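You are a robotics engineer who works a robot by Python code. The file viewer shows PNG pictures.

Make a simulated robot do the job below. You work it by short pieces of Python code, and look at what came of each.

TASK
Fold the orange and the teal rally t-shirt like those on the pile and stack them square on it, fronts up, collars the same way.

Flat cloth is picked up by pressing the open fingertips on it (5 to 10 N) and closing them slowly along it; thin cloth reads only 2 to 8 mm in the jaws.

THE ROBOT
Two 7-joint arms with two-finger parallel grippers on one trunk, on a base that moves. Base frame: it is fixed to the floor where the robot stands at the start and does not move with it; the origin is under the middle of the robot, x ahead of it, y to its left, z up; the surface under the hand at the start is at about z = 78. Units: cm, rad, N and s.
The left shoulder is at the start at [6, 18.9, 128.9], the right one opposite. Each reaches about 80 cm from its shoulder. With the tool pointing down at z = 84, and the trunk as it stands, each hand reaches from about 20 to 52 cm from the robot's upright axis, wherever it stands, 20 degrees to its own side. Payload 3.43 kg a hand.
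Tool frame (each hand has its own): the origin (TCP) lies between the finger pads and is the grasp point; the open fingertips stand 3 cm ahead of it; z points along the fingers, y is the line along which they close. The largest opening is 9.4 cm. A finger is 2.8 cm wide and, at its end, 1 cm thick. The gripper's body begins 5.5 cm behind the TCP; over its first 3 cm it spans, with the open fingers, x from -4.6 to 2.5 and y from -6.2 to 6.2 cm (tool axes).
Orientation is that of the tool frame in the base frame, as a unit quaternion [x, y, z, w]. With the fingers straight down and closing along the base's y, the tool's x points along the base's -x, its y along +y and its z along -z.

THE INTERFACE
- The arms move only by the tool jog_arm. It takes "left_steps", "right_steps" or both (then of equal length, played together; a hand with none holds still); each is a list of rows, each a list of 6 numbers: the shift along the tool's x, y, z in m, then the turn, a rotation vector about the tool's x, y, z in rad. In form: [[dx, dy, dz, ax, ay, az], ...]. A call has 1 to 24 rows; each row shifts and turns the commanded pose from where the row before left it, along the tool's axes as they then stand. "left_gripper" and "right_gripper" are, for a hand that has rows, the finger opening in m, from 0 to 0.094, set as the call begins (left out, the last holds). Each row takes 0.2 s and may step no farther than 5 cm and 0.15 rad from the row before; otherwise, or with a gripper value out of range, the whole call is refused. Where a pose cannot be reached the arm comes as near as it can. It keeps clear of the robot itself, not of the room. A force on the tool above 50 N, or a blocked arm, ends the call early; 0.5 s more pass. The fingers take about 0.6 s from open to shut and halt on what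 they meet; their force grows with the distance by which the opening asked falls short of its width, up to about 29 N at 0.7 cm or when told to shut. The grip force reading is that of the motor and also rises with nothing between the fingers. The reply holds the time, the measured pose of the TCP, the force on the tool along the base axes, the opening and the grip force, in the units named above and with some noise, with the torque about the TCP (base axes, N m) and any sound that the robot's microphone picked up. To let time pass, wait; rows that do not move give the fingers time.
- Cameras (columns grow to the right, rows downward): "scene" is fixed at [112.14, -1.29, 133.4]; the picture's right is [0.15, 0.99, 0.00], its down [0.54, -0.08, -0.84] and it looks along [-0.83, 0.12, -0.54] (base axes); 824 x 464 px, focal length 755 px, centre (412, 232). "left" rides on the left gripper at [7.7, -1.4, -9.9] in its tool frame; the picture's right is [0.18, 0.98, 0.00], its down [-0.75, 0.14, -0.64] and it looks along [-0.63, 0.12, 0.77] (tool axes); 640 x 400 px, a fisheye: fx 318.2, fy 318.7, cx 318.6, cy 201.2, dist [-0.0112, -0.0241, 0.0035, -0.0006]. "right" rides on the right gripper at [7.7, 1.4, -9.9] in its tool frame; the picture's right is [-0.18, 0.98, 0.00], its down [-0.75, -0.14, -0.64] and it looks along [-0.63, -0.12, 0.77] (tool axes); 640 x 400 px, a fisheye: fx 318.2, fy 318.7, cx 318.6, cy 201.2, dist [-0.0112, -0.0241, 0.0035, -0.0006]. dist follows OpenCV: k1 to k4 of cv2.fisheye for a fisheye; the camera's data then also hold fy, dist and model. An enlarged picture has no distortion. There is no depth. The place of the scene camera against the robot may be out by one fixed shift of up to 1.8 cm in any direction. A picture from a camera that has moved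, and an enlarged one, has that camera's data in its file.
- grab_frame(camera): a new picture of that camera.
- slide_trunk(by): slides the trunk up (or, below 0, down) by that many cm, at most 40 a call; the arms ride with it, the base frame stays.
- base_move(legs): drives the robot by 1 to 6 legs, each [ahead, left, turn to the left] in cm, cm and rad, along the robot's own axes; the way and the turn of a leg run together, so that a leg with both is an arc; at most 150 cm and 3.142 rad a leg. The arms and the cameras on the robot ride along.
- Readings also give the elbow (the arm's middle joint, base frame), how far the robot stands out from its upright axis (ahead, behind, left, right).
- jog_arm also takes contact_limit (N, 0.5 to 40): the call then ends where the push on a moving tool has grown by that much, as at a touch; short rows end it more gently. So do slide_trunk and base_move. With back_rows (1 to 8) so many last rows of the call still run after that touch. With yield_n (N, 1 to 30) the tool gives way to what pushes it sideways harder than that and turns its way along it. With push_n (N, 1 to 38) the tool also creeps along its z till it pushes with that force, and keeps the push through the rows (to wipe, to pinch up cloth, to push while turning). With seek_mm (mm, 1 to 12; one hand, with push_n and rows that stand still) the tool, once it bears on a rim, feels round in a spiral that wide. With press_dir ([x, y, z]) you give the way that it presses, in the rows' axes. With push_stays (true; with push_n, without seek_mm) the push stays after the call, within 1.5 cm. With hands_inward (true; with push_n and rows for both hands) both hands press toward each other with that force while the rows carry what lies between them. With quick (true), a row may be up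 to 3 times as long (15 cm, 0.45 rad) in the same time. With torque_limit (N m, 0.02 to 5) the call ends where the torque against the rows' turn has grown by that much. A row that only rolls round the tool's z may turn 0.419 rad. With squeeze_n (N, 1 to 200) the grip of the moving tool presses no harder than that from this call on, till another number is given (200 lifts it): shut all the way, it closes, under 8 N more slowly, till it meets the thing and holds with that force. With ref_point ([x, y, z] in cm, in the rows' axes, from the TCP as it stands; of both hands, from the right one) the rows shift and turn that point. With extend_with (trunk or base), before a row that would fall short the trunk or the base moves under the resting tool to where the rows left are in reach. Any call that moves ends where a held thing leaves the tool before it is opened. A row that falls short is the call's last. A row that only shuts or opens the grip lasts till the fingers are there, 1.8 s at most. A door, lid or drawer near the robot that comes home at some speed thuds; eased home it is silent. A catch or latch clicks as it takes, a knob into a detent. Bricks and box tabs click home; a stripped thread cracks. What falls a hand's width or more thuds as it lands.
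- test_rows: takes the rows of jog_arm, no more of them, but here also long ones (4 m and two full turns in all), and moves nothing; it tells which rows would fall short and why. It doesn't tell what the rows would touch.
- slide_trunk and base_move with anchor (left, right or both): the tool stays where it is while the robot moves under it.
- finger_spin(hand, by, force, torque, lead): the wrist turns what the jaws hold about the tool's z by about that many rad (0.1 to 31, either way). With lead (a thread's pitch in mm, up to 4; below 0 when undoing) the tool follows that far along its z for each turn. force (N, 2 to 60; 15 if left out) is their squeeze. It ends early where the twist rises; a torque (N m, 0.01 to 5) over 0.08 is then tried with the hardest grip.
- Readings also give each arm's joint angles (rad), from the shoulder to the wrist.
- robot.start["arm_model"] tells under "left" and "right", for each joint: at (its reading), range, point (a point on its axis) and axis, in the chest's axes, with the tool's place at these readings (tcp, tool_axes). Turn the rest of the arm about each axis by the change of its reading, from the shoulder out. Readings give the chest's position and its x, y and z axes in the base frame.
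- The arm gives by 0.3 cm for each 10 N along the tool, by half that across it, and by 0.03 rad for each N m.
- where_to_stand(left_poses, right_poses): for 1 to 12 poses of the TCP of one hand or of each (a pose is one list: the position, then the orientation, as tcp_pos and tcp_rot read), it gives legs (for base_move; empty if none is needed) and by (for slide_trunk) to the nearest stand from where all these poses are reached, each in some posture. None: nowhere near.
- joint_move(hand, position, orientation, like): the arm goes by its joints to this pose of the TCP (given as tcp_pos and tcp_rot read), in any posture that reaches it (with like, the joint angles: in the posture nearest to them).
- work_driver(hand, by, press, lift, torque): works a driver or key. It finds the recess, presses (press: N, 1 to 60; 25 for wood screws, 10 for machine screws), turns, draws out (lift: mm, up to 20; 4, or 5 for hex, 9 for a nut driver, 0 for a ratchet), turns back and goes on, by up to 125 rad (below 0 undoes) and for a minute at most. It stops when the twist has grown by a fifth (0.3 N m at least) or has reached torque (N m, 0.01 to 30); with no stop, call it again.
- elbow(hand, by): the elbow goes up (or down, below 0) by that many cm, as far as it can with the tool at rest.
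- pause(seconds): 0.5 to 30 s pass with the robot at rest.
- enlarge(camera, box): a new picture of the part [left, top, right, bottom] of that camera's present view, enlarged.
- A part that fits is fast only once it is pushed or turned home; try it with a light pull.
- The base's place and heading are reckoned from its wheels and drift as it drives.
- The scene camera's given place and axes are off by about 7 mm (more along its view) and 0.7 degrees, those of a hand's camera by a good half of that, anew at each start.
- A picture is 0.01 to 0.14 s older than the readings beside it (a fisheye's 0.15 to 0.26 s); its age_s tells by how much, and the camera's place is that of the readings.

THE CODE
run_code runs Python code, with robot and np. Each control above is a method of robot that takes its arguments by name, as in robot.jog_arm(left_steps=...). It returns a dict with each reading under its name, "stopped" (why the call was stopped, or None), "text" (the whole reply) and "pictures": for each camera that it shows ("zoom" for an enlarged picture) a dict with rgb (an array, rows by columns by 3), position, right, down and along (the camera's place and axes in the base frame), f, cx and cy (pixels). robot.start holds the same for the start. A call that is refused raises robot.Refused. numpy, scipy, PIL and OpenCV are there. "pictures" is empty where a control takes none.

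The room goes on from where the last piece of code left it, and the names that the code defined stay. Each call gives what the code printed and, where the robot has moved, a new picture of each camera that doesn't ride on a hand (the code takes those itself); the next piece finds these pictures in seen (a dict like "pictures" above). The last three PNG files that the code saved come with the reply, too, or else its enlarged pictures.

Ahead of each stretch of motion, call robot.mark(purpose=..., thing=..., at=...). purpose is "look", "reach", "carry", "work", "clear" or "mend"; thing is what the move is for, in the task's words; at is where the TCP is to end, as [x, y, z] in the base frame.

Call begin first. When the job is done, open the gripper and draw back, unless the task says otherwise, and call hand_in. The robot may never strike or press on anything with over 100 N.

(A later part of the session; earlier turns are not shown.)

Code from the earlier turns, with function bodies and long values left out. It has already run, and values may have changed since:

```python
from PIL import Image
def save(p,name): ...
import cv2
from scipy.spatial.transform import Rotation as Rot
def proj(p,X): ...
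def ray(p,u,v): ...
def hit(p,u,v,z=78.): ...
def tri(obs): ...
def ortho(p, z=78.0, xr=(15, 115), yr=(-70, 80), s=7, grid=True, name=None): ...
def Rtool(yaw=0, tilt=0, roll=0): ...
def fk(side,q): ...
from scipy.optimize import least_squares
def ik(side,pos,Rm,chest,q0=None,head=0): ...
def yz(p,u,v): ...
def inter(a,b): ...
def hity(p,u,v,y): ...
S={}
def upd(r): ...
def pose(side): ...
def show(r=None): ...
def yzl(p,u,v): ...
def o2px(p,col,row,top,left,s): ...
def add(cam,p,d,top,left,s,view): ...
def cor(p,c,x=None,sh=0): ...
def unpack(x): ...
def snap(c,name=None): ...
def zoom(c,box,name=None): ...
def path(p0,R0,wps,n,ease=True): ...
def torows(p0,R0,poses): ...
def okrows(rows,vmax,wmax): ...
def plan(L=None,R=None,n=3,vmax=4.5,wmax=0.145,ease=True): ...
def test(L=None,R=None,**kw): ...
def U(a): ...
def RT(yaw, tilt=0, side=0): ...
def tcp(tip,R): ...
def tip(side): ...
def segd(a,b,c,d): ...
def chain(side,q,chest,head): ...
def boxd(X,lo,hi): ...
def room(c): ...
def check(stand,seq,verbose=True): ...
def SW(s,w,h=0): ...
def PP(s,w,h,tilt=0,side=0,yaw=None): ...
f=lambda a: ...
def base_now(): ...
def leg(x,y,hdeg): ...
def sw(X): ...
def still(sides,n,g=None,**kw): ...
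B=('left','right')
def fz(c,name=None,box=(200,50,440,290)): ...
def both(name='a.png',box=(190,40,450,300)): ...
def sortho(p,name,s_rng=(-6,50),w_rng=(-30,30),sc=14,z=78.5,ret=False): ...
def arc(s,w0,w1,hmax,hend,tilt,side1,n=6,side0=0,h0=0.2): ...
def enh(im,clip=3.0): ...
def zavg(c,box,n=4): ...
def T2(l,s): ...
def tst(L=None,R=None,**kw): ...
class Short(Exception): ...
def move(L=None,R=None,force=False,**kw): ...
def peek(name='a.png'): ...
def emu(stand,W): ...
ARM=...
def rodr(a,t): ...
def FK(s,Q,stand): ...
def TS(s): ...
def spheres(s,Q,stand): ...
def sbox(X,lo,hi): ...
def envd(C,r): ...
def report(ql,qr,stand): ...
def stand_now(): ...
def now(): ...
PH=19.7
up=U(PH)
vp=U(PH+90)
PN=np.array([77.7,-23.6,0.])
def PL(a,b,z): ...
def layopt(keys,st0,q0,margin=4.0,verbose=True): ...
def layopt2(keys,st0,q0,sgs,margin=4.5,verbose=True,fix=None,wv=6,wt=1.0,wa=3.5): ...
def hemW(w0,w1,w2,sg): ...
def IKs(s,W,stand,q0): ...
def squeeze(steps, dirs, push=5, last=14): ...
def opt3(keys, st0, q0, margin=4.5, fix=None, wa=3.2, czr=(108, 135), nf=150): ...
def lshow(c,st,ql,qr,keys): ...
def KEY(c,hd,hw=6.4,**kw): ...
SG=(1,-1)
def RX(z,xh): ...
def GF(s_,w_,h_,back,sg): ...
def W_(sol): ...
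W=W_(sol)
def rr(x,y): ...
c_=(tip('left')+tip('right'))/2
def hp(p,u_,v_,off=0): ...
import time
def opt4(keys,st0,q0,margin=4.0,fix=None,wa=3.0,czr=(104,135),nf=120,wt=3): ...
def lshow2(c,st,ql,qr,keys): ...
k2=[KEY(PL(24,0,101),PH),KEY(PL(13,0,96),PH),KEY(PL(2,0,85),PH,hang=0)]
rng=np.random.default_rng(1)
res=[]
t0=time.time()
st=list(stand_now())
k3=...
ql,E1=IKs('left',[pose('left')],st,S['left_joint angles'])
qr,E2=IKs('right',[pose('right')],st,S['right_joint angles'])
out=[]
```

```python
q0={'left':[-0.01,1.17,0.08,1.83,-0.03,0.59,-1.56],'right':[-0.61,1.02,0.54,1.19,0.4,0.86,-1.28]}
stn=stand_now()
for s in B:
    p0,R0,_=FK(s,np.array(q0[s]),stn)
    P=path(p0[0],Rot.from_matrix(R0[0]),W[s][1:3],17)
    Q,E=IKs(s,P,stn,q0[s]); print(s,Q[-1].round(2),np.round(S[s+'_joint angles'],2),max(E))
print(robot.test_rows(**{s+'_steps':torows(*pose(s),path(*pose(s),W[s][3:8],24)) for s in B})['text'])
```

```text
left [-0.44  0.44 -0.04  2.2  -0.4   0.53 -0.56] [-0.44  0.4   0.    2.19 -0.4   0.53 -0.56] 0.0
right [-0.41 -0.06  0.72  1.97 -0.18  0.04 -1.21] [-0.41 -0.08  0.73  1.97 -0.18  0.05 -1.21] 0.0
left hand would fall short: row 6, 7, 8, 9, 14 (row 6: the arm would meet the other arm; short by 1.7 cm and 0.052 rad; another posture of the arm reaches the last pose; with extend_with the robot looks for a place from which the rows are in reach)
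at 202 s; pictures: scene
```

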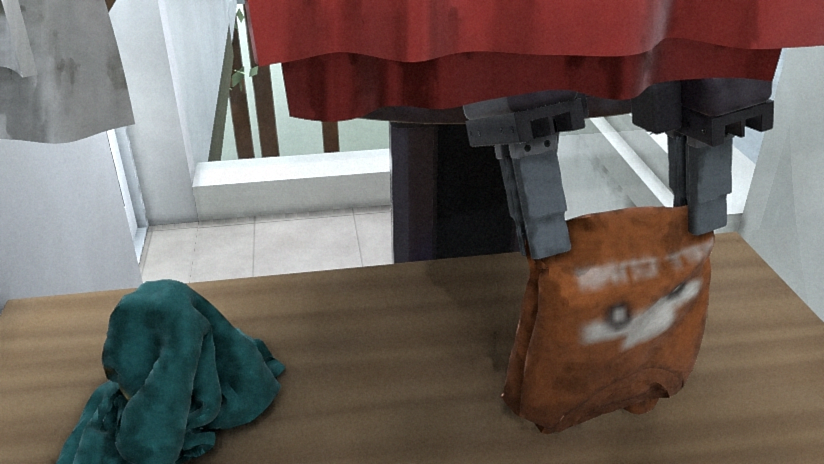

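```python
def JAC(s,Q):
    m=ARM[s]; Q=np.atleast_2d(Q); n=len(Q); R=np.tile(np.eye(3),(n,1,1)); t=np.zeros((n,3)); pts=[]; ax=[]
    for i in range(7):
        p=m['P'][i]; pts.append(R@p+t); ax.append(R@m['A'][i]); Ri=rodr(m['A'][i],Q[:,i]-m['at'][i])
        t=np.einsum('nij,nj->ni',R,p-Ri@p)+t; R=R@Ri
    e=R@m['tcp']+t; pts=np.stack(pts,1); ax=np.stack(ax,1)
    return np.concatenate([np.cross(ax,e[:,None]-pts)/30,ax],2).transpose(0,2,1)
def NUL(s,Q):
    J=JAC(s,Q); N=np.stack([(-1)**i*np.linalg.det(np.delete(J,i,2)) for i in range(7)],1); m=np.linalg.norm(N,axis=1)
    return N/m[:,None],m
from scipy.sparse import lil_matrix
def opt5(keys,st0,q0,qnow,margin=4.3,wa=3.4,free=(0,0,0,1),czr=(108,135),nf=60,wt=3,wn=8,R0=None,wp=0.7):
    n=len(keys); V=np.array([k['V'] for k in keys]); Uh=np.cross(V,[0,0,1.]); mid=np.array([(k['L']+k['R'])/2 for k in keys])
    wv=np.array([k.get('wv',6) for k in keys]); hang=np.array([k.get('hang',1) for k in keys]); free=np.array(free,float); st0=np.array(st0,float)
    wtw=np.array([k.get('wt',wt) for k in keys]); wpos=np.array([k.get('wpos',4) for k in keys])
    TL=np.array([k['L'] for k in keys]); TR=np.array([k['R'] for k in keys])
    def un(x): return st0+(x[:4]-st0)*free,x[4:4+7*n].reshape(n,7),x[4+7*n:].reshape(n,7)
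    def f(x):
        st,ql,qr=un(x); out=[]; CC={}; EE={}
        for s,q,T,sg in(('left',ql,TL,SG[0]),('right',qr,TR,SG[1])):
            C,r_,p,R=spheres(s,q,st); CC[s]=(C,r_); EE[s]=p+3*R[:,:,2]-T
            out.append(wpos[:,None]*EE[s])
            out.append(wv*np.einsum('ni,ni->n',R[:,:,1],V))
            out.append(2.0*(1-sg*np.einsum('ni,ni->n',R[:,:,0],V)))
            out.append(wtw*np.einsum('ni,ni->n',R[:,:,2],V))
            out.append(wp*(1+R[:,2,2]))
            e=np.zeros((n,3))
            if R0 is not None: e[0]=15*Rot.from_matrix(R[0]@R0[s].T).as_rotvec()
            out.append(e)
            for kk,d in envd(C,r_).items(): out.append(2*np.maximum((2 if kk=='table' else margin)-d.min(1),0))
            D=C[:,3:14]-mid[:,None]; X=np.stack([np.einsum('nki,ni->nk',D,Uh),np.einsum('nki,ni->nk',D,V),D[...,2]],-1)
            out.append(hang*np.maximum(0.3-(sbox(X,[-1.8,-8.5,-22],[1.8,8.5,-0.5])-r_[3:14]).min(1),0))
            qq=np.vstack([qnow[s] if qnow else q[0],q]); dq=np.diff(qq,axis=0); N,m=NUL(s,(qq[1:]+qq[:-1])/2)
            out.append(wn*np.einsum('ni,ni->n',N,dq)); out.append(2.0*dq)
        out.append(4*(EE['left']-EE['right']))
        d=(np.linalg.norm(CC['left'][0][:,:,None]-CC['right'][0][:,None],axis=3)-CC['left'][1][:,None]-CC['right'][1][None]).reshape(n,-1).min(1)
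        out.append(2*np.maximum(wa-d,0))
        h=np.radians(st[2]); ex=[3*max(st[1]+23*abs(np.sin(h))+19.5*np.cos(h)-43.5,0),3*max(st[0]-11*np.cos(h)+10*abs(np.sin(h))-30,0)]
        return np.concatenate([np.column_stack(out).ravel(),ex,0.01*(x[:4]-st0)])
    lo=np.r_[5,-15,-60,czr[0],np.tile(ARM['left']['rng'][:,0]+[.25,.15,.15,.27,.4,.2,.3],n),np.tile(ARM['right']['rng'][:,0]+[.25,.1,.15,.27,.4,.2,.3],n)]
    hi=np.r_[42,25,30,czr[1],np.tile(ARM['left']['rng'][:,1]-[.25,.2,.2,.2,.4,.1,.3],n),np.tile(ARM['right']['rng'][:,1]-[.25,.2,.2,.2,.4,.1,.3],n)]
    x0=np.clip(np.r_[st0,np.ravel(q0[0]),np.ravel(q0[1])],lo+1e-3,hi-1e-3)
    m=(len(f(x0))-6)//n
    # grouped finite differences
    def jac(x):
        f0=f(x); J=np.zeros((len(f0),len(x))); h=1e-5
        for j in range(4):
            y=x.copy(); y[j]+=h; J[:,j]=(f(y)-f0)/h
        for a in range(2):
            for j in range(7):
                for par in range(2):
                    y=x.copy(); ks=range(par,n,2)
                    for k in ks: y[4+a*7*n+7*k+j]+=h
                    d=(f(y)-f0)/h
                    for k in ks: e=min(k+2,n)*m; J[k*m:e,4+a*7*n+7*k+j]=d[k*m:e]
        return J
    s_=least_squares(f,x0,jac,bounds=(lo,hi),x_scale=np.r_[10,10,20,10,np.ones(14*n)],max_nfev=nf)
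    return (s_.cost,)+un(s_.x)
qn={s:np.array(S[s+'_joint angles']) for s in B}; Rn={s:pose(s)[1].as_matrix() for s in B}
k5=[dict(L=tip('left'),R=tip('right'),V=U(97)),KEY([72,17,103.5],9,wpos=0.5),KEY([77,11,104.5],11,wpos=0.7),KEY([82,5,104.5],14,wpos=0.7),KEY([88,-2,104.5],16,wpos=1),KEY([94,-9,104.5],18,wpos=1),KEY(PL(24,0,104.5),PH),KEY(PL(24,0,100.5),PH),KEY(PL(20.5,0,99.8),PH),KEY(PL(17,0,98.5),PH),KEY(PL(13,0,96.3),PH),KEY(PL(9,0,93.5),PH,hang=0.3),KEY(PL(5,0,89.5),PH,hang=0),KEY(PL(2,0,85),PH,hang=0)]
def init(a):
    out=[]
    for s,q in(('left',a[2]),('right',a[3])):
        xs=[0,7,10,13]; Y=np.vstack([qn[s],q]); out.append(np.stack([np.interp(np.arange(14),xs,Y[:,j]) for j in range(7)],1))
    return out
t0=time.time(); R5=[]
for a in res[:8]:
    st=list(stand_now()); st[3]=a[1][3]
    s_=opt5(k5,st,init(a),qn,R0=Rn); R5.append(s_); print(round(s_[0],1),s_[1].round(1),round(time.time()-t0))
R5.sort(key=lambda a:a[0]); lshow2(*R5[0],k5)
```

```text
72.0 [ 28.1  22.5  -4.  108. ] 4
85.8 [ 28.1  22.5  -4.  108. ] 9
129.3 [ 28.1  22.5  -4.  108. ] 11
99.2 [ 28.1  22.5  -4.  108. ] 14
101.2 [ 28.1  22.5  -4.  108. ] 17
104.6 [ 28.1  22.5  -4.  110.2] 21
117.2 [ 28.1  22.5  -4.  108. ] 25
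129.0 [ 28.1  22.5  -4.  113.8] 27
cost 72.0 stand [ 28.1  22.5  -4.  108. ]
L glass 9.0 line 9.6 | R table 11.3 line 11.6 |  arms 3.3
L line 6.7 glass 9.0 | R line 8.5 table 11.3 |  arms 5.1
L line 4.3 glass 9.0 | R line 5.2 shelf 9.1 |  arms 6.7
L line 4.2 glass 9.0 | R line 4.3 shelf 4.3 |  arms 7.2
L line 4.3 glass 9.0 | R shelf 4.3 line 5.1 |  arms 5.4
L line 5.2 glass 9.0 | R shelf 4.2 line 9.5 |  arms 3.4
L line 6.9 glass 9.0 | R shelf 4.2 back 6.4 |  arms 6.7
L glass 9.0 back 10.8 | R shelf 3.9 wall 4.1 |  arms 8.7
L glass 9.0 table 11.3 | R line 3.6 shelf 3.7 |  arms 2.9
L glass 9.0 table 9.4 | R shelf 3.7 line 4.0 |  arms 2.6
L teal0 5.9 teal2 7.5 | R line 3.9 shelf 3.9 |  arms 2.6
L teal0 4.3 teal2 7.7 | R line 4.1 shelf 4.2 |  arms 3.1
L teal0 5.0 teal2 5.2 | R shelf 4.1 poleR 7.2 |  arms 3.2
L teal2 4.2 teal0 4.3 | R shelf 4.1 poleR 6.3 |  arms 3.3
l e0.0 twist 6 pitch 9 y.v 0.03 [-0.4  0.2 -0.1  2.1 -0.2  0.8 -0.8] elb [ 43.  36. 139.]
l e0.1 twist -9 pitch 14 y.v -0.01 [-0.4  0.3 -0.1  2.1 -0.   0.6 -1. ] elb [ 44.  37. 139.]
l e0.2 twist -24 pitch 23 y.v -0.01 [-0.4  0.3 -0.1  2.1  0.3  0.3 -1.3] elb [ 45.  36. 139.]
l e0.4 twist -31 pitch 43 y.v 0.01 [-0.6  0.3  0.2  1.9  0.7 -0.2 -1.6] elb [ 47.  32. 136.]
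l e0.1 twist -27 pitch 65 y.v 0.02 [-0.7  0.6  0.1  1.7  1.  -0.6 -2. ] elb [ 51.  24. 131.]
l e0.2 twist -28 pitch 76 y.v 0.02 [-0.8  1.  -0.   1.2  1.1 -0.7 -2.3] elb [ 54.  19. 123.]
l e0.0 twist -41 pitch 86 y.v 0.02 [-0.7  1.4 -0.2  0.6  1.  -0.5 -2.4] elb [ 58.  18. 112.]
l e0.0 twist -40 pitch 90 y.v 0.01 [-0.7  1.6 -0.2  0.5  1.  -0.5 -2.4] elb [ 58.  18. 106.]
l e0.1 twist -39 pitch 104 y.v 0.02 [-0.8  1.7 -0.1  0.4  0.8 -0.8 -2.4] elb [ 56.  17. 102.]
l e0.1 twist -38 pitch 111 y.v 0.00 [-0.8  1.8 -0.1  0.3  0.7 -0.9 -2.5] elb [ 54.  17. 100.]
l e0.1 twist -35 pitch 106 y.v 0.00 [-0.9  1.7 -0.   0.4  0.9 -1.  -2.5] elb [ 52.  15. 101.]
l e0.0 twist -30 pitch 85 y.v 0.01 [-1.   1.6  0.   0.5  1.3 -1.  -2.5] elb [ 50.  12. 105.]
l e0.0 twist -31 pitch 64 y.v 0.01 [-1.1  1.4  0.   0.7  1.6 -0.8 -2.5] elb [ 49.  12. 109.]
l e0.0 twist -37 pitch 38 y.v -0.01 [-1.   1.3  0.1  0.8  1.8 -0.4 -2.4] elb [ 50.  13. 113.]
r e0.0 twist 4 pitch 28 y.v -0.01 [-0.4 -0.2  0.5  2.  -0.1  0.4 -1.3] elb [ 37.   5. 138.]
r e0.1 twist -2 pitch 34 y.v 0.00 [-0.3 -0.2  0.6  1.9 -0.3  0.3 -1.2] elb [ 38.   4. 138.]
r e0.1 twist -8 pitch 43 y.v 0.00 [-0.1 -0.2  0.7  1.8 -0.5  0.1 -1.2] elb [ 39.   4. 137.]
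r e0.4 twist -11 pitch 58 y.v 0.00 [ 0.1 -0.2  1.   1.6 -0.5 -0.3 -1.3] elb [ 42.   2. 133.]
r e0.1 twist -16 pitch 75 y.v 0.00 [ 0.2  0.   1.1  1.3 -0.5 -0.7 -1.3] elb [ 48.  -2. 129.]
r e0.2 twist -25 pitch 101 y.v 0.02 [ 0.3  0.5  1.1  0.9 -0.3 -1.1 -1.3] elb [ 54.  -5. 119.]
r e0.0 twist -24 pitch 117 y.v 0.03 [ 0.4  1.2  0.6  0.4 -0.3 -1.1 -1. ] elb [ 59.  -9. 107.]
r e0.0 twist -12 pitch 105 y.v 0.17 [ 0.5  1.3  0.5  0.3 -0.8 -1.  -0.7] elb [ 58. -12. 106.]
r e0.1 twist -45 pitch 49 y.v -0.24 [ 0.2  0.6  1.   0.3 -1.1  0.3 -1.2] elb [ 56.  -4. 117.]
r e0.0 twist -48 pitch 42 y.v -0.08 [ 0.2  0.5  1.1  0.3 -1.1  0.4 -1.1] elb [ 55.  -4. 117.]
r e0.0 twist -49 pitch 24 y.v 0.08 [ 0.2  0.5  1.1  0.4 -1.   0.6 -1.1] elb [ 55.  -3. 118.]
r e0.0 twist -47 pitch 1 y.v 0.09 [ 0.2  0.7  0.9  0.5 -0.9  0.8 -1.5] elb [ 57.  -4. 118.]
r e0.0 twist -45 pitch -9 y.v 0.03 [ 0.2  0.7  0.9  0.6 -1.   0.9 -1.6] elb [ 58.  -4. 117.]
r e0.0 twist -41 pitch -13 y.v -0.00 [ 0.3  0.8  0.8  0.6 -1.   0.9 -1.7] elb [ 58.  -6. 116.]
at 202 s; pictures: none, as the robot has not moved
```

```python
t0=time.time(); best=R5[0]; R6=[]
for jr,free in [(3,(0,0,0,1)),(3,(1,1,1,1)),(5,(1,1,1,1)),(2,(1,1,1,1)),(0,(1,1,1,1))]:
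    st=list(stand_now()); st[3]=109
    qi=init(res[jr]); 
    if jr==0: qi[1]=best[3].copy(); qi[1][7:]=qi[1][7]
    s_=opt5(k5,st,(best[2],qi[1]),qn,R0=Rn,free=free,nf=120,wt=2.2); R6.append(s_); print(round(s_[0],1),s_[1].round(1),round(time.time()-t0))
R6.sort(key=lambda a:a[0]); lshow2(*R6[0],k5)
```

```text
68.3 [ 28.1  22.5  -4.  108. ] 8
74.4 [ 22.9  20.9  -9.2 108. ] 16
124.9 [ 23.1  20.9  -9.2 108. ] 17
91.6 [ 25.7  23.1  -4.7 108. ] 21
239.0 [ 23.1  22.8  -9.9 108.1] 25
cost 68.3 stand [ 28.1  22.5  -4.  108. ]
L glass 9.0 line 9.6 | R table 11.3 line 11.6 |  arms 3.3
L line 6.9 glass 9.0 | R line 7.6 table 11.3 |  arms 3.4
L line 4.5 glass 9.0 | R line 4.3 table 11.3 |  arms 3.6
L line 4.6 glass 9.0 | R line 3.9 shelf 8.1 |  arms 3.4
L line 4.6 glass 9.0 | R line 3.3 shelf 6.6 |  arms 3.3
L line 6.4 glass 9.0 | R line 3.0 shelf 4.3 |  arms 3.9
L line 8.9 glass 9.0 | R line 3.4 shelf 4.1 |  arms 2.8
L glass 9.0 back 10.7 | R shelf 4.2 line 4.4 |  arms 3.2
L glass 9.0 table 10.4 | R shelf 3.9 line 4.3 |  arms 2.8
L table 8.1 glass 9.0 | R shelf 3.9 line 4.2 |  arms 2.7
L teal0 6.2 teal2 7.6 | R shelf 3.9 line 4.1 |  arms 2.7
L teal0 4.3 teal2 7.7 | R line 4.1 shelf 4.2 |  arms 3.0
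L teal0 5.0 teal2 5.2 | R shelf 4.1 line 6.4 |  arms 3.2
L teal2 4.2 teal0 4.3 | R shelf 4.2 poleR 6.3 |  arms 3.4
l e0.0 twist 6 pitch 9 y.v 0.03 [-0.4  0.2 -0.1  2.1 -0.2  0.8 -0.8] elb [ 43.  37. 139.]
l e0.1 twist -10 pitch 15 y.v -0.00 [-0.4  0.2 -0.1  2.1  0.   0.6 -1. ] elb [ 43.  37. 139.]
l e0.1 twist -24 pitch 25 y.v -0.00 [-0.4  0.3 -0.1  2.1  0.3  0.3 -1.2] elb [ 45.  36. 139.]
l e1.4 twist -31 pitch 38 y.v -0.00 [-0.5  0.3  0.1  1.9  0.6 -0.1 -1.5] elb [ 47.  32. 136.]
l e1.6 twist -34 pitch 56 y.v -0.01 [-0.7  0.6  0.1  1.7  0.7 -0.4 -1.8] elb [ 52.  26. 131.]
l e1.4 twist -37 pitch 76 y.v 0.02 [-0.7  0.9  0.1  1.4  0.7 -0.7 -1.9] elb [ 54.  21. 124.]
l e0.1 twist -50 pitch 101 y.v 0.08 [-0.7  1.4 -0.1  0.7  0.3 -0.6 -1.9] elb [ 59.  20. 111.]
l e0.0 twist -47 pitch 104 y.v 0.01 [-0.7  1.7 -0.1  0.5  0.4 -0.6 -2.1] elb [ 58.  19. 104.]
l e0.1 twist -44 pitch 114 y.v 0.00 [-0.7  1.7 -0.1  0.4  0.4 -0.8 -2.3] elb [ 57.  18. 101.]
l e0.1 twist -41 pitch 116 y.v 0.00 [-0.8  1.8 -0.1  0.4  0.5 -0.9 -2.4] elb [ 55.  17. 100.]
l e0.1 twist -36 pitch 108 y.v 0.00 [-0.9  1.7 -0.   0.4  0.8 -1.  -2.5] elb [ 52.  15. 101.]
l e0.1 twist -31 pitch 85 y.v 0.00 [-1.   1.5  0.   0.6  1.3 -1.  -2.5] elb [ 50.  12. 106.]
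l e0.0 twist -31 pitch 64 y.v 0.00 [-1.1  1.4  0.   0.7  1.6 -0.8 -2.5] elb [ 49.  12. 109.]
l e0.0 twist -35 pitch 38 y.v -0.00 [-1.   1.3  0.   0.8  1.9 -0.4 -2.5] elb [ 50.  13. 113.]
r e0.0 twist 4 pitch 28 y.v -0.01 [-0.4 -0.2  0.5  2.  -0.1  0.4 -1.2] elb [ 37.   5. 138.]
r e0.1 twist -10 pitch 29 y.v 0.01 [-0.4 -0.1  0.5  1.9 -0.6  0.5 -0.9] elb [ 39.   5. 138.]
r e0.1 twist -23 pitch 36 y.v 0.00 [-0.3 -0.1  0.6  1.7 -1.   0.5 -0.5] elb [ 41.   5. 136.]
r e1.4 twist -28 pitch 45 y.v -0.11 [-0.2 -0.1  0.9  1.5 -1.5  0.4 -0.3] elb [ 44.   4. 133.]
r e1.7 twist -30 pitch 50 y.v -0.13 [ 0.   0.   1.   1.2 -1.8  0.2 -0.2] elb [ 48.   1. 129.]
r e1.5 twist -32 pitch 58 y.v -0.04 [ 0.2  0.1  1.3  0.6 -1.8  0.1 -0.1] elb [ 50.  -2. 123.]
r e0.1 twist -46 pitch 68 y.v -0.21 [ 0.2  0.7  1.   0.3 -1.9  0.2 -0.2] elb [ 57.  -4. 117.]
r e0.0 twist -44 pitch 59 y.v 0.01 [ 0.2  0.7  0.8  0.4 -1.7  0.2 -0.2] elb [ 58.  -4. 117.]
r e0.0 twist -47 pitch 52 y.v 0.11 [ 0.2  0.6  0.9  0.5 -1.6  0.3 -0.2] elb [ 57.  -4. 118.]
r e0.0 twist -49 pitch 41 y.v 0.17 [ 0.2  0.5  0.9  0.6 -1.4  0.4 -0.4] elb [ 56.  -4. 120.]
r e0.0 twist -50 pitch 25 y.v 0.18 [ 0.2  0.6  0.8  0.7 -1.3  0.5 -0.7] elb [ 56.  -4. 121.]
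r e0.0 twist -48 pitch 2 y.v 0.15 [ 0.2  0.7  0.6  0.8 -1.1  0.7 -1.2] elb [ 58.  -4. 121.]
r e0.0 twist -45 pitch -11 y.v 0.06 [ 0.2  0.8  0.6  0.8 -1.   0.9 -1.5] elb [ 59.  -5. 119.]
r e0.0 twist -43 pitch -16 y.v 0.02 [ 0.2  0.9  0.6  0.8 -1.1  0.9 -1.6] elb [ 60.  -5. 117.]
at 202 s; pictures: none, as the robot has not moved
```

```python
print({k:v for k,v in robot.start.items() if k not in('pictures','arm_model','text')})
st=list(stand_now()); st[3]=109
s6=opt5(k5,st,R6[0][2:],qn,R0=Rn,free=(0,0,0,0),nf=150,wt=2.2,wp=1.7); lshow2(*s6,k5)
```

```text
{'stopped': None, 'clock': 0.0, 'left_tcp_pos': [40.29, 32.03, 102.47], 'left_tcp_rot': [0.0, 1.0, 0.001, 0.003], 'left_ft_force': [0.0, 0.0, 0.0], 'left_torque': [0.0, 0.0, 0.0], 'left_finger_gap': 9.41, 'left_grip_force': 0.0, 'left_joint angles': [0.365, 0.59, 0.408, 1.799, 0.0, 0.337, -0.367], 'left_elbow': [28.49, 27.5, 147.81], 'right_tcp_pos': [34.49, -4.77, 106.09], 'right_tcp_rot': [0.004, 1.0, -0.001, -0.003], 'right_ft_force': [0.0, 0.0, 0.0], 'right_torque': [0.0, 0.0, 0.0], 'right_finger_gap': 9.41, 'right_grip_force': 0.0, 'right_joint angles': [-0.459, 0.386, 0.447, 1.997, 0.005, 0.316, 0.463], 'right_elbow': [24.0, -10.0, 151.79], 'trunk travel left (down, up)': [-86.1, 12.9], 'robot x, y, heading': [-0.04, -0.27, -0.0], 'stands out': [45.0, 23.0, 38.0, 28.0], 'chest position': [0.19, 0.11, 128.48], 'chest axes': [[1.0, 0.0, -0.0016], [0.0, 1.0, -0.0009], [0.0016, 0.0009, 1.0]]}
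cost 78.5 stand [ 28.1  22.5  -4.  109. ]
L glass 9.0 line 9.5 | R line 11.6 table 12.3 |  arms 3.3
L line 6.9 glass 9.0 | R line 7.7 table 12.3 |  arms 3.4
L line 4.4 glass 9.0 | R line 4.3 table 12.3 |  arms 3.5
L line 4.3 glass 9.0 | R line 3.9 shelf 8.1 |  arms 3.3
L line 4.3 glass 9.0 | R line 3.5 shelf 6.4 |  arms 3.2
L line 5.4 glass 9.0 | R line 3.7 shelf 6.2 |  arms 3.2
L line 7.9 glass 9.0 | R line 3.7 shelf 4.2 |  arms 2.8
L glass 9.0 back 10.7 | R shelf 4.1 line 4.5 |  arms 3.2
L glass 9.0 table 11.6 | R shelf 3.9 line 4.2 |  arms 2.8
L glass 9.0 table 9.6 | R shelf 3.9 line 4.1 |  arms 2.7
L teal0 6.3 teal2 8.2 | R shelf 3.9 line 4.0 |  arms 2.7
L teal0 5.1 teal2 8.0 | R line 4.0 shelf 4.2 |  arms 2.9
L teal0 5.5 teal2 5.7 | R shelf 4.1 line 6.2 |  arms 3.2
L teal2 4.2 teal0 4.3 | R shelf 4.2 poleR 6.3 |  arms 3.3
l e0.0 twist 6 pitch 9 y.v 0.03 [-0.4  0.2 -0.1  2.1 -0.2  0.8 -0.8] elb [ 44.  36. 140.]
l e0.1 twist -10 pitch 15 y.v 0.00 [-0.4  0.2 -0.1  2.1 -0.   0.6 -1. ] elb [ 44.  37. 140.]
l e0.1 twist -23 pitch 25 y.v -0.00 [-0.4  0.3 -0.   2.1  0.2  0.3 -1.1] elb [ 45.  35. 139.]
l e1.3 twist -31 pitch 36 y.v 0.00 [-0.5  0.4  0.1  1.9  0.4 -0.1 -1.3] elb [ 48.  32. 137.]
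l e1.4 twist -39 pitch 54 y.v -0.02 [-0.6  0.6  0.1  1.7  0.4 -0.4 -1.5] elb [ 52.  27. 132.]
l e0.7 twist -47 pitch 69 y.v -0.05 [-0.6  0.9  0.1  1.4  0.3 -0.5 -1.6] elb [ 56.  23. 126.]
l e0.1 twist -53 pitch 93 y.v -0.01 [-0.6  1.4 -0.1  0.8  0.2 -0.5 -1.8] elb [ 59.  20. 114.]
l e0.0 twist -47 pitch 97 y.v 0.03 [-0.7  1.6 -0.1  0.6  0.5 -0.6 -2. ] elb [ 59.  19. 108.]
l e0.1 twist -43 pitch 109 y.v 0.01 [-0.8  1.7 -0.1  0.4  0.5 -0.8 -2.3] elb [ 57.  18. 103.]
l e0.1 twist -39 pitch 110 y.v 0.01 [-0.8  1.8 -0.1  0.4  0.7 -0.9 -2.4] elb [ 55.  17. 102.]
l e0.1 twist -35 pitch 102 y.v 0.01 [-0.9  1.7 -0.   0.4  0.9 -1.  -2.4] elb [ 52.  14. 103.]
l e0.1 twist -31 pitch 83 y.v 0.01 [-1.   1.6 -0.   0.6  1.3 -0.9 -2.5] elb [ 50.  12. 107.]
l e0.0 twist -31 pitch 60 y.v 0.00 [-1.1  1.4 -0.   0.7  1.6 -0.8 -2.5] elb [ 49.  12. 111.]
l e0.0 twist -36 pitch 38 y.v 0.00 [-1.   1.3  0.   0.8  1.9 -0.4 -2.5] elb [ 50.  13. 113.]
r e0.0 twist 4 pitch 28 y.v -0.01 [-0.4 -0.2  0.5  2.  -0.2  0.3 -1.2] elb [ 38.   5. 139.]
r e0.1 twist -9 pitch 30 y.v 0.01 [-0.4 -0.1  0.6  1.9 -0.6  0.5 -0.9] elb [ 39.   5. 138.]
r e0.1 twist -22 pitch 37 y.v 0.01 [-0.3 -0.1  0.7  1.7 -1.1  0.5 -0.5] elb [ 42.   5. 137.]
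r e1.3 twist -29 pitch 46 y.v -0.09 [-0.2 -0.2  1.   1.5 -1.6  0.4 -0.2] elb [ 44.   4. 133.]
r e1.5 twist -33 pitch 52 y.v -0.13 [ 0.  -0.   1.1  1.1 -1.9  0.3 -0.1] elb [ 48.   2. 129.]
r e0.8 twist -38 pitch 63 y.v -0.12 [ 0.1  0.2  1.4  0.5 -2.1  0.2  0.2] elb [ 51.  -1. 122.]
r e0.1 twist -46 pitch 69 y.v -0.19 [ 0.2  0.7  1.   0.3 -2.1  0.3  0.1] elb [ 57.  -4. 117.]
r e0.0 twist -44 pitch 60 y.v 0.02 [ 0.2  0.7  0.8  0.4 -1.8  0.2 -0. ] elb [ 58.  -4. 117.]
r e0.0 twist -47 pitch 52 y.v 0.13 [ 0.2  0.6  0.9  0.5 -1.7  0.3 -0.1] elb [ 57.  -4. 119.]
r e0.0 twist -49 pitch 42 y.v 0.21 [ 0.2  0.6  0.9  0.6 -1.5  0.4 -0.2] elb [ 56.  -4. 121.]
r e0.0 twist -50 pitch 25 y.v 0.23 [ 0.2  0.6  0.8  0.8 -1.4  0.5 -0.5] elb [ 57.  -4. 122.]
r e0.0 twist -48 pitch 2 y.v 0.17 [ 0.2  0.7  0.6  0.9 -1.1  0.7 -1.1] elb [ 59.  -4. 122.]
r e0.0 twist -45 pitch -12 y.v 0.08 [ 0.2  0.9  0.5  0.9 -1.1  0.9 -1.5] elb [ 60.  -5. 120.]
r e0.0 twist -43 pitch -17 y.v 0.03 [ 0.2  0.9  0.5  0.9 -1.1  0.9 -1.5] elb [ 60.  -6. 117.]
at 202 s; pictures: none, as the robot has not moved
```

```python
W=W_(s6)
E={s:emu(s6[1],W[s]) for s in B}
print(robot.test_rows(**{s+'_steps':torows(*pose(s),E[s]) for s in B})['text'])
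from scipy.interpolate import PchipInterpolator
def dense(sol,ts):
    out={}
    for s,q in(('left',sol[2]),('right',sol[3])):
        Q=PchipInterpolator(np.arange(len(q)),q)(ts); p,R,_=FK(s,Q,sol[1]); out[s]=[(p[i],Rot.from_matrix(R[i])) for i in range(len(Q))]
    return out
D=dense(s6,np.linspace(0,13,24)); E={s:emu(s6[1],D[s]) for s in B}
print(robot.test_rows(**{s+'_steps':torows(*pose(s),E[s]) for s in B})['text'])
# rollout
Qs={}
for s in B:
    P=path(*W[s][0],W[s][1:],60,False); Qs[s],e=IKs(s,P,s6[1],s6[2 if s=='left' else 3][0]); print(s,max(e),Qs[s][-1].round(2))
report(Qs['left'][::3],Qs['right'][::3],s6[1])
```

```text
every row is in reach
every row is in reach
left 0.0 [-1.    1.41 -0.16  0.95  1.88 -0.43 -2.45]
right 0.0 [ 0.24  0.98  0.37  1.01 -1.13  0.84 -1.48]
L glass 9.0 line 9.0 | R line 10.6 table 12.3 |  arms 3.3
L line 7.2 glass 9.0 | R line 7.7 table 12.3 |  arms 3.6
L line 5.4 glass 9.0 | R line 5.3 table 12.3 |  arms 3.9
L line 4.1 glass 9.0 | R line 3.8 shelf 11.4 |  arms 3.6
L line 4.3 glass 9.0 | R line 3.9 shelf 8.4 |  arms 3.3
L line 4.2 glass 9.0 | R line 3.2 shelf 6.4 |  arms 3.1
L line 4.3 glass 9.0 | R line 3.4 shelf 6.3 |  arms 3.0
L line 4.7 glass 9.0 | R line 3.9 shelf 7.4 |  arms 2.8
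L line 5.7 glass 9.0 | R line 3.7 shelf 6.3 |  arms 2.9
L line 6.9 glass 9.0 | R line 2.9 shelf 4.7 |  arms 2.9
L line 8.3 glass 9.0 | R line 3.7 shelf 4.2 |  arms 2.8
L glass 9.0 back 11.0 | R shelf 4.2 line 4.6 |  arms 3.1
L glass 9.0 table 11.5 | R shelf 3.8 line 4.1 |  arms 2.9
L glass 9.0 table 9.6 | R shelf 3.8 line 4.0 |  arms 2.6
L teal0 5.7 teal2 8.1 | R shelf 3.9 line 3.9 |  arms 3.0
L teal0 5.0 teal2 8.5 | R line 3.6 shelf 3.8 |  arms 3.5
L teal0 5.5 teal2 7.4 | R line 3.6 shelf 4.1 |  arms 4.4
L teal0 6.1 teal2 6.3 | R line 3.9 shelf 4.1 |  arms 5.0
L teal0 5.2 teal2 5.4 | R shelf 4.1 line 4.9 |  arms 4.4
L teal2 4.6 teal0 4.7 | R shelf 3.7 poleR 6.8 |  arms 4.2
at 202 s; pictures: scene
```

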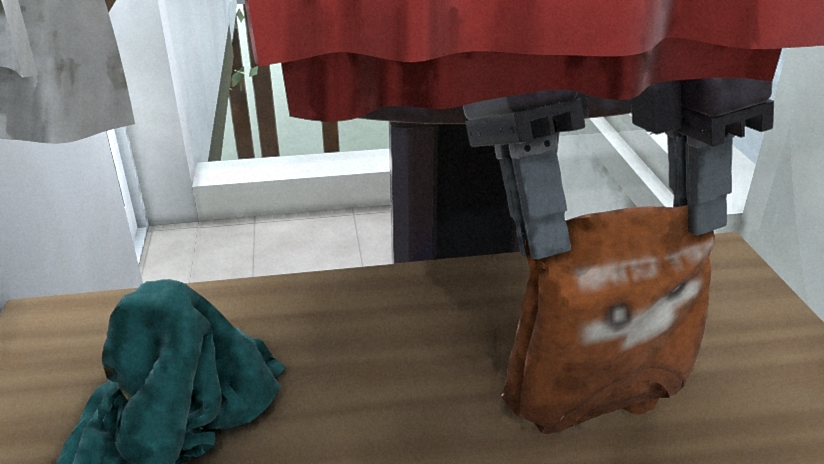

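```python
robot.mark(purpose='carry',thing='folded orange t-shirt to the pile',at=[float(a) for a in W['right'][13][0]])
r=upd(robot.slide_trunk(by=109-S['chest position'][2],anchor='both')); show(r)
print(s6[2][0].round(2),s6[3][0].round(2))
stn=stand_now()
for s in B:
    P=path(*pose(s),W[s][1:],60,False); Qs[s],e=IKs(s,P,stn,S[s+'_joint angles']); print(s,max(e),Qs[s][-1].round(2))
report(Qs['left'][::5],Qs['right'][::5],stn)
print(tst(W['left'][1:7],W['right'][1:7],vmax=2.5,wmax=0.1))
```

```text
left [ 66.62  27.97 104.92] z [ 0.14  0.15 -0.98] y [0.98 0.15 0.16] F [-0.1, -0.8, -0.1] gap 0.78 g 21.1 elb [43.59, 36.19, 140.1] q [-0.44  0.22 -0.04  2.09 -0.27  0.84 -0.72]
right [ 67.6   15.31 104.55] z [ 0.43  0.14 -0.89] y [-0.89 -0.12 -0.44] F [0.0, 0.8, -0.2] gap 0.7 g 22.7 elb [38.01, 5.08, 139.5] q [-0.4  -0.15  0.44  2.03 -0.02  0.34 -1.38]
base [27.62, 22.3, -0.066] chest [28.05, 22.52, 109.17] t 204.1
[-0.41  0.25 -0.1   2.13 -0.23  0.81 -0.77] [-0.43 -0.19  0.53  2.   -0.16  0.32 -1.21]
left 0.0 [-1.    1.42 -0.16  0.95  1.88 -0.43 -2.45]
right 0.0 [ 0.24  1.    0.34  1.03 -1.13  0.84 -1.47]
L glass 8.9 line 9.1 | R line 10.3 table 12.5 |  arms 3.2
L line 6.3 glass 8.9 | R line 6.0 table 12.5 |  arms 4.3
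L line 4.1 glass 8.9 | R line 3.7 shelf 10.3 |  arms 3.9
L line 4.2 glass 8.9 | R line 3.2 shelf 6.3 |  arms 3.3
L line 4.4 glass 8.9 | R line 3.7 shelf 6.9 |  arms 3.1
L line 6.0 glass 8.9 | R line 3.2 shelf 5.9 |  arms 2.9
L line 8.1 glass 8.9 | R line 3.6 shelf 4.2 |  arms 2.8
L glass 8.9 table 12.4 | R shelf 3.9 line 4.1 |  arms 2.9
L teal0 8.4 glass 8.9 | R shelf 3.8 line 3.9 |  arms 2.6
L teal0 5.0 teal2 8.5 | R line 3.6 shelf 3.8 |  arms 3.5
L teal0 6.1 teal2 6.8 | R line 3.7 shelf 4.2 |  arms 5.1
L teal0 5.0 teal2 5.1 | R shelf 4.0 line 5.4 |  arms 4.1
(True, 'every row is in reach')
at 205 s; pictures: scene
```

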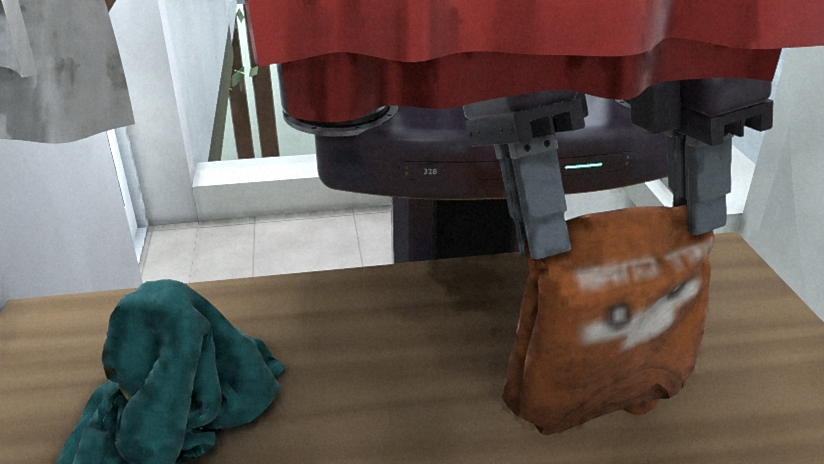

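```python
r=move(W['left'][1:5],W['right'][1:5],vmax=2.5,wmax=0.1)
now()
def hc(name='a.png'):
    P={c:snap(c) for c in B}; Image.fromarray(np.hstack([P[c]['rgb'][::-1,::-1] for c in B])).save(name); return P
P=hc()
```

```text
left [ 84.12   5.41 104.28] z [ 0.78 -0.42 -0.47] y [0.56 0.13 0.82] F [2.1, -3.3, -1.2] gap 0.73 g 20.8 elb [47.88, 30.59, 122.68] q [-0.62  0.01  1.42  0.58 -1.3   0.18  0.21]
right [ 87.32  -7.25 104.41] z [ 0.78 -0.33 -0.53] y [-0.62 -0.31 -0.72] F [-2.7, 5.3, 1.0] gap 0.7 g 21.7 elb [48.3, 1.8, 130.6] q [ 0.02  0.06  0.87  1.34 -2.02  0.3   0.07]
base [27.62, 22.3, -0.066] chest [28.12, 22.44, 107.61] t 208.6
err {'left': (array([ 0.09, -0.05, -0.17]), 0.009), 'right': (array([-0.23, -0.12, -0.15]), 0.007)}
L line 3.9 glass 9.0 | R line 3.0 shelf 5.9 |  arms 3.5
at 210 s; pictures: scene, a.png
```

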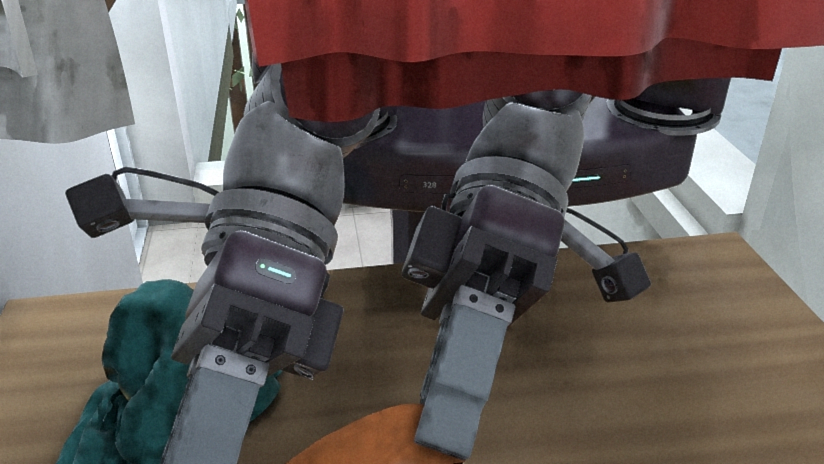

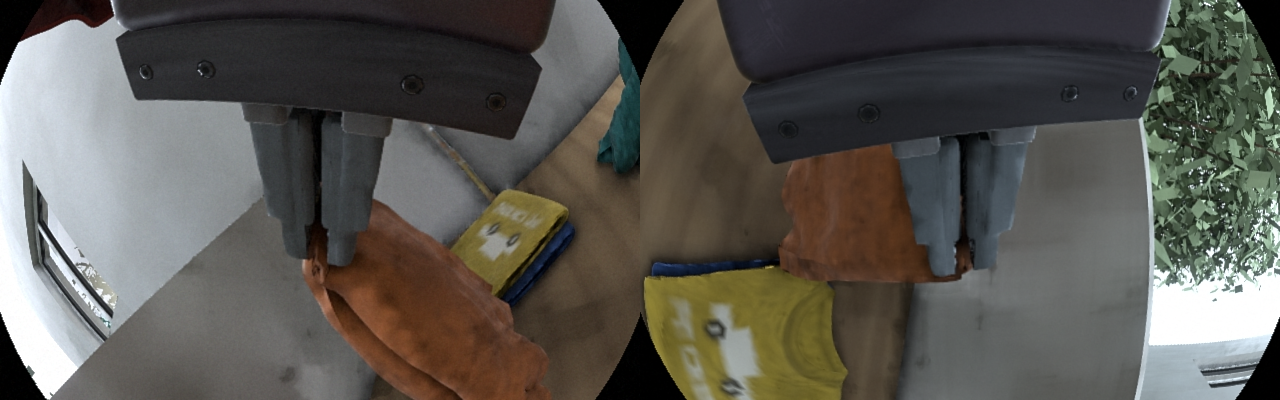

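```python
def portho(p,z=81.4,a_rng=(-8,32),b_rng=(-16,16),sc=18,name=None):
    aa=np.arange(a_rng[1],a_rng[0],-1/sc); bb=np.arange(b_rng[1],b_rng[0],-1/sc); A_,B_=np.meshgrid(aa,bb,indexing='ij')
    X=PN[None,None]*[1,1,0]+A_[...,None]*up+B_[...,None]*vp+[0,0,z]
    uv=proj(p,X).astype(np.float32); im=cv2.remap(p['rgb'],uv[...,0],uv[...,1],cv2.INTER_CUBIC).copy(); ov=im.copy()
    for a in range(-5,32,5):
        r=int((a_rng[1]-a)*sc); cv2.line(ov,(0,r),(im.shape[1],r),(255,255,255),1); cv2.putText(im,str(a),(2,r-2),0,0.45,(255,0,255),1)
    for b in range(-15,16,5):
        c=int((b_rng[1]-b)*sc); cv2.line(ov,(c,0),(c,im.shape[0]),(255,255,255),1); cv2.putText(im,str(b),(c+2,12),0,0.45,(255,0,255),1)
    im=cv2.addWeighted(im,0.75,ov,0.25,0)
    if name: Image.fromarray(im).save(name)
    return im
print(PN,up,vp)
def pab(X): X=np.array(X); return np.array([(X-PN)@up,(X-PN)@vp,X[2]]).round(1)
ZL=zoom('left',(20,40,240,260)); ZR=zoom('right',(400,0,640,240))
Image.fromarray(np.hstack([ZL['rgb'][::-1,::-1],ZR['rgb'][::-1,::-1]])).save('a.png')
Image.fromarray(np.hstack([portho(ZL),portho(P['right'])])).save('b.png')
print(pab(tip('left')),pab(tip('right')))
```

```text
[ 77.7 -23.6   0. ] [0.94147054 0.33709526 0.        ] [-0.33709526  0.94147054  0.        ]
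[ 17.6  23.2 102.9] [ 16.4  10.4 102.8]
at 210 s; pictures: a.png, b.png
```

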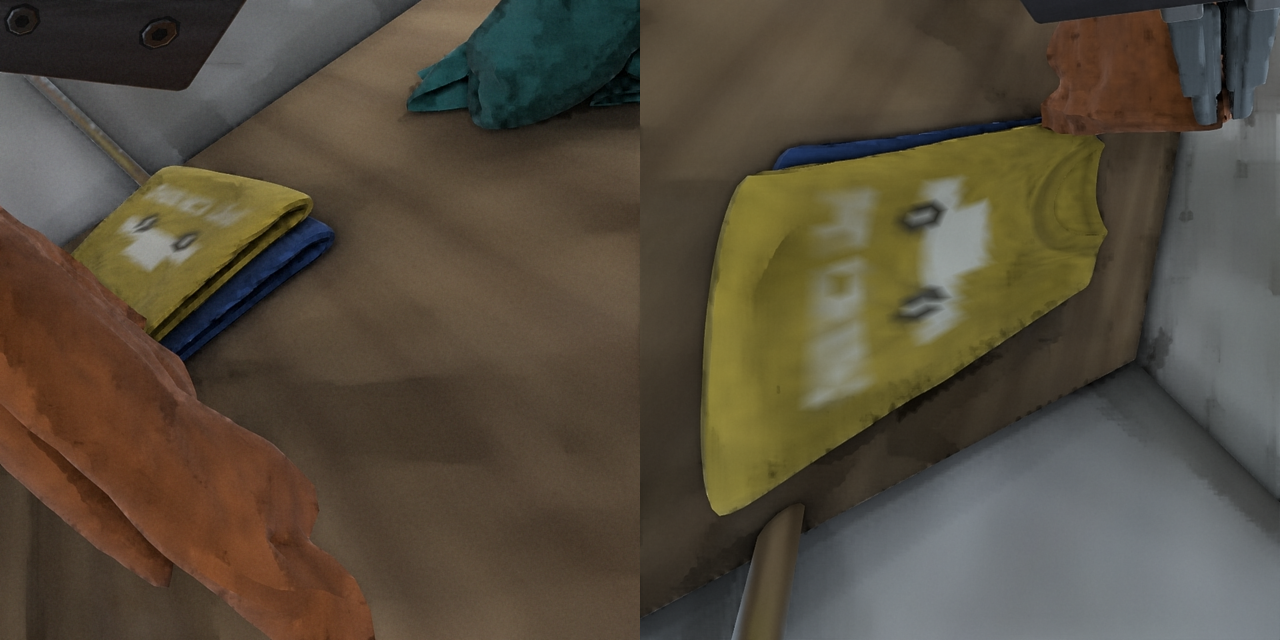

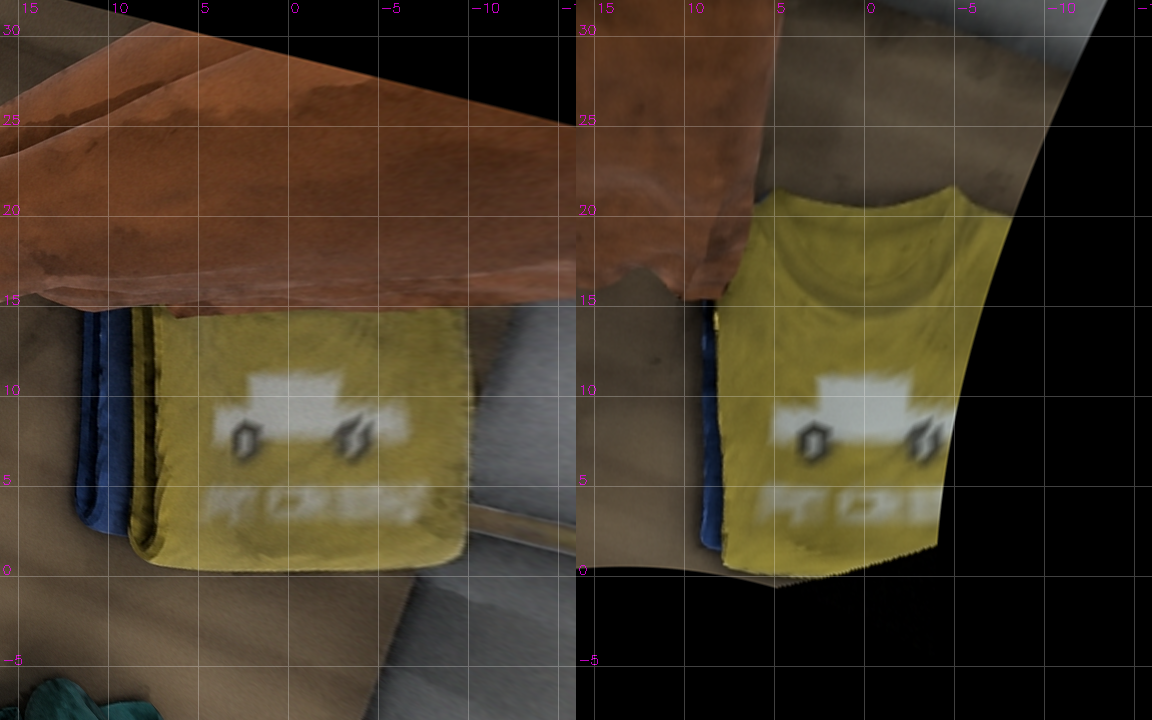

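```python
print(ZL['rgb'].shape,ZR['rgb'].shape)
for nm,o in dict(wheelL=[(ZL,*rr(183,242)),(ZR,*rr(282,215))],wheelR=[(ZL,*rr(145,224)),(ZR,*rr(282,303))],hemR=[(ZL,*rr(190,385)),(ZR,*rr(405,128))],hemR2=[(ZL,*rr(318,490)),(ZR,*rr(405,128))],hemR3=[(ZL,*rr(147,322)),(ZR,*rr(405,128))]).items():
    X,e=tri(o); print(nm,pab(X),np.round(e,2))
stn=stand_now()
for s in B:
    P_=path(*pose(s),W[s][5:],40,False); Qs[s],e=IKs(s,P_,stn,S[s+'_joint angles']); print(s,max(e),Qs[s][::8].round(2))
report(Qs['left'][::3],Qs['right'][::3],stn)
print(tst(W['left'][5:],W['right'][5:],vmax=2.5,wmax=0.1))
```

```text
(640, 640, 3) (640, 640, 3)
wheelL [ 7.5  3.  81.8] [0.19 0.19]
wheelR [ 7.6 -3.2 81.6] [0.16 0.16]
hemR [16.5  7.5 76.6] [0.75 0.75]
hemR2 [17.8  7.6 66.1] [3.25 3.25]
hemR3 [14.7  8.1 82.7] [0.32 0.32]
left 0.0 [[-0.62  0.09  1.46  0.42 -1.37  0.18  0.23]
 [-0.64  1.01  0.77  0.05 -2.48  0.25  0.97]
 [-0.74  1.6   0.17  0.17 -2.55  0.7   0.82]
 [-0.99  1.48  0.29  0.27 -2.02  0.94  0.61]
 [-1.06  1.3   0.29  0.46 -1.48  0.79  0.56]]
right 0.0 [[ 0.05  0.08  0.95  1.24 -2.1   0.29  0.15]
 [ 0.19  0.52  0.89  0.65 -2.34  0.27  0.34]
 [ 0.21  0.68  0.62  0.85 -1.97  0.32  0.24]
 [ 0.21  0.76  0.3   1.2  -1.41  0.53 -0.53]
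 [ 0.2   0.91  0.15  1.18 -1.13  0.76 -1.19]]
L line 4.4 glass 9.0 | R line 3.7 shelf 6.4 |  arms 3.3
L line 5.0 glass 9.0 | R line 3.9 shelf 7.3 |  arms 3.1
L line 6.2 glass 9.0 | R line 3.1 shelf 5.4 |  arms 2.9
L line 7.4 glass 9.0 | R line 3.1 shelf 4.0 |  arms 2.9
L glass 9.0 back 10.6 | R line 3.6 shelf 4.0 |  arms 3.3
L glass 9.0 table 10.9 | R shelf 4.0 line 4.0 |  arms 2.8
L glass 9.0 table 10.3 | R shelf 3.7 line 3.8 |  arms 2.8
L teal0 7.2 teal2 8.8 | R shelf 3.7 line 3.8 |  arms 2.7
L teal0 5.1 teal2 8.1 | R line 3.6 shelf 3.8 |  arms 3.3
L teal0 5.1 teal2 7.9 | R line 3.4 shelf 3.9 |  arms 4.0
L teal0 6.1 teal2 6.8 | R line 3.7 shelf 4.2 |  arms 5.0
L teal0 5.5 teal2 5.7 | R shelf 4.1 line 4.3 |  arms 4.9
L teal0 4.8 teal2 4.9 | R shelf 3.8 line 6.0 |  arms 4.2
L teal2 4.2 teal0 4.3 | R shelf 3.6 poleR 6.3 |  arms 3.3
(True, 'every row is in reach')
at 210 s; pictures: scene
```

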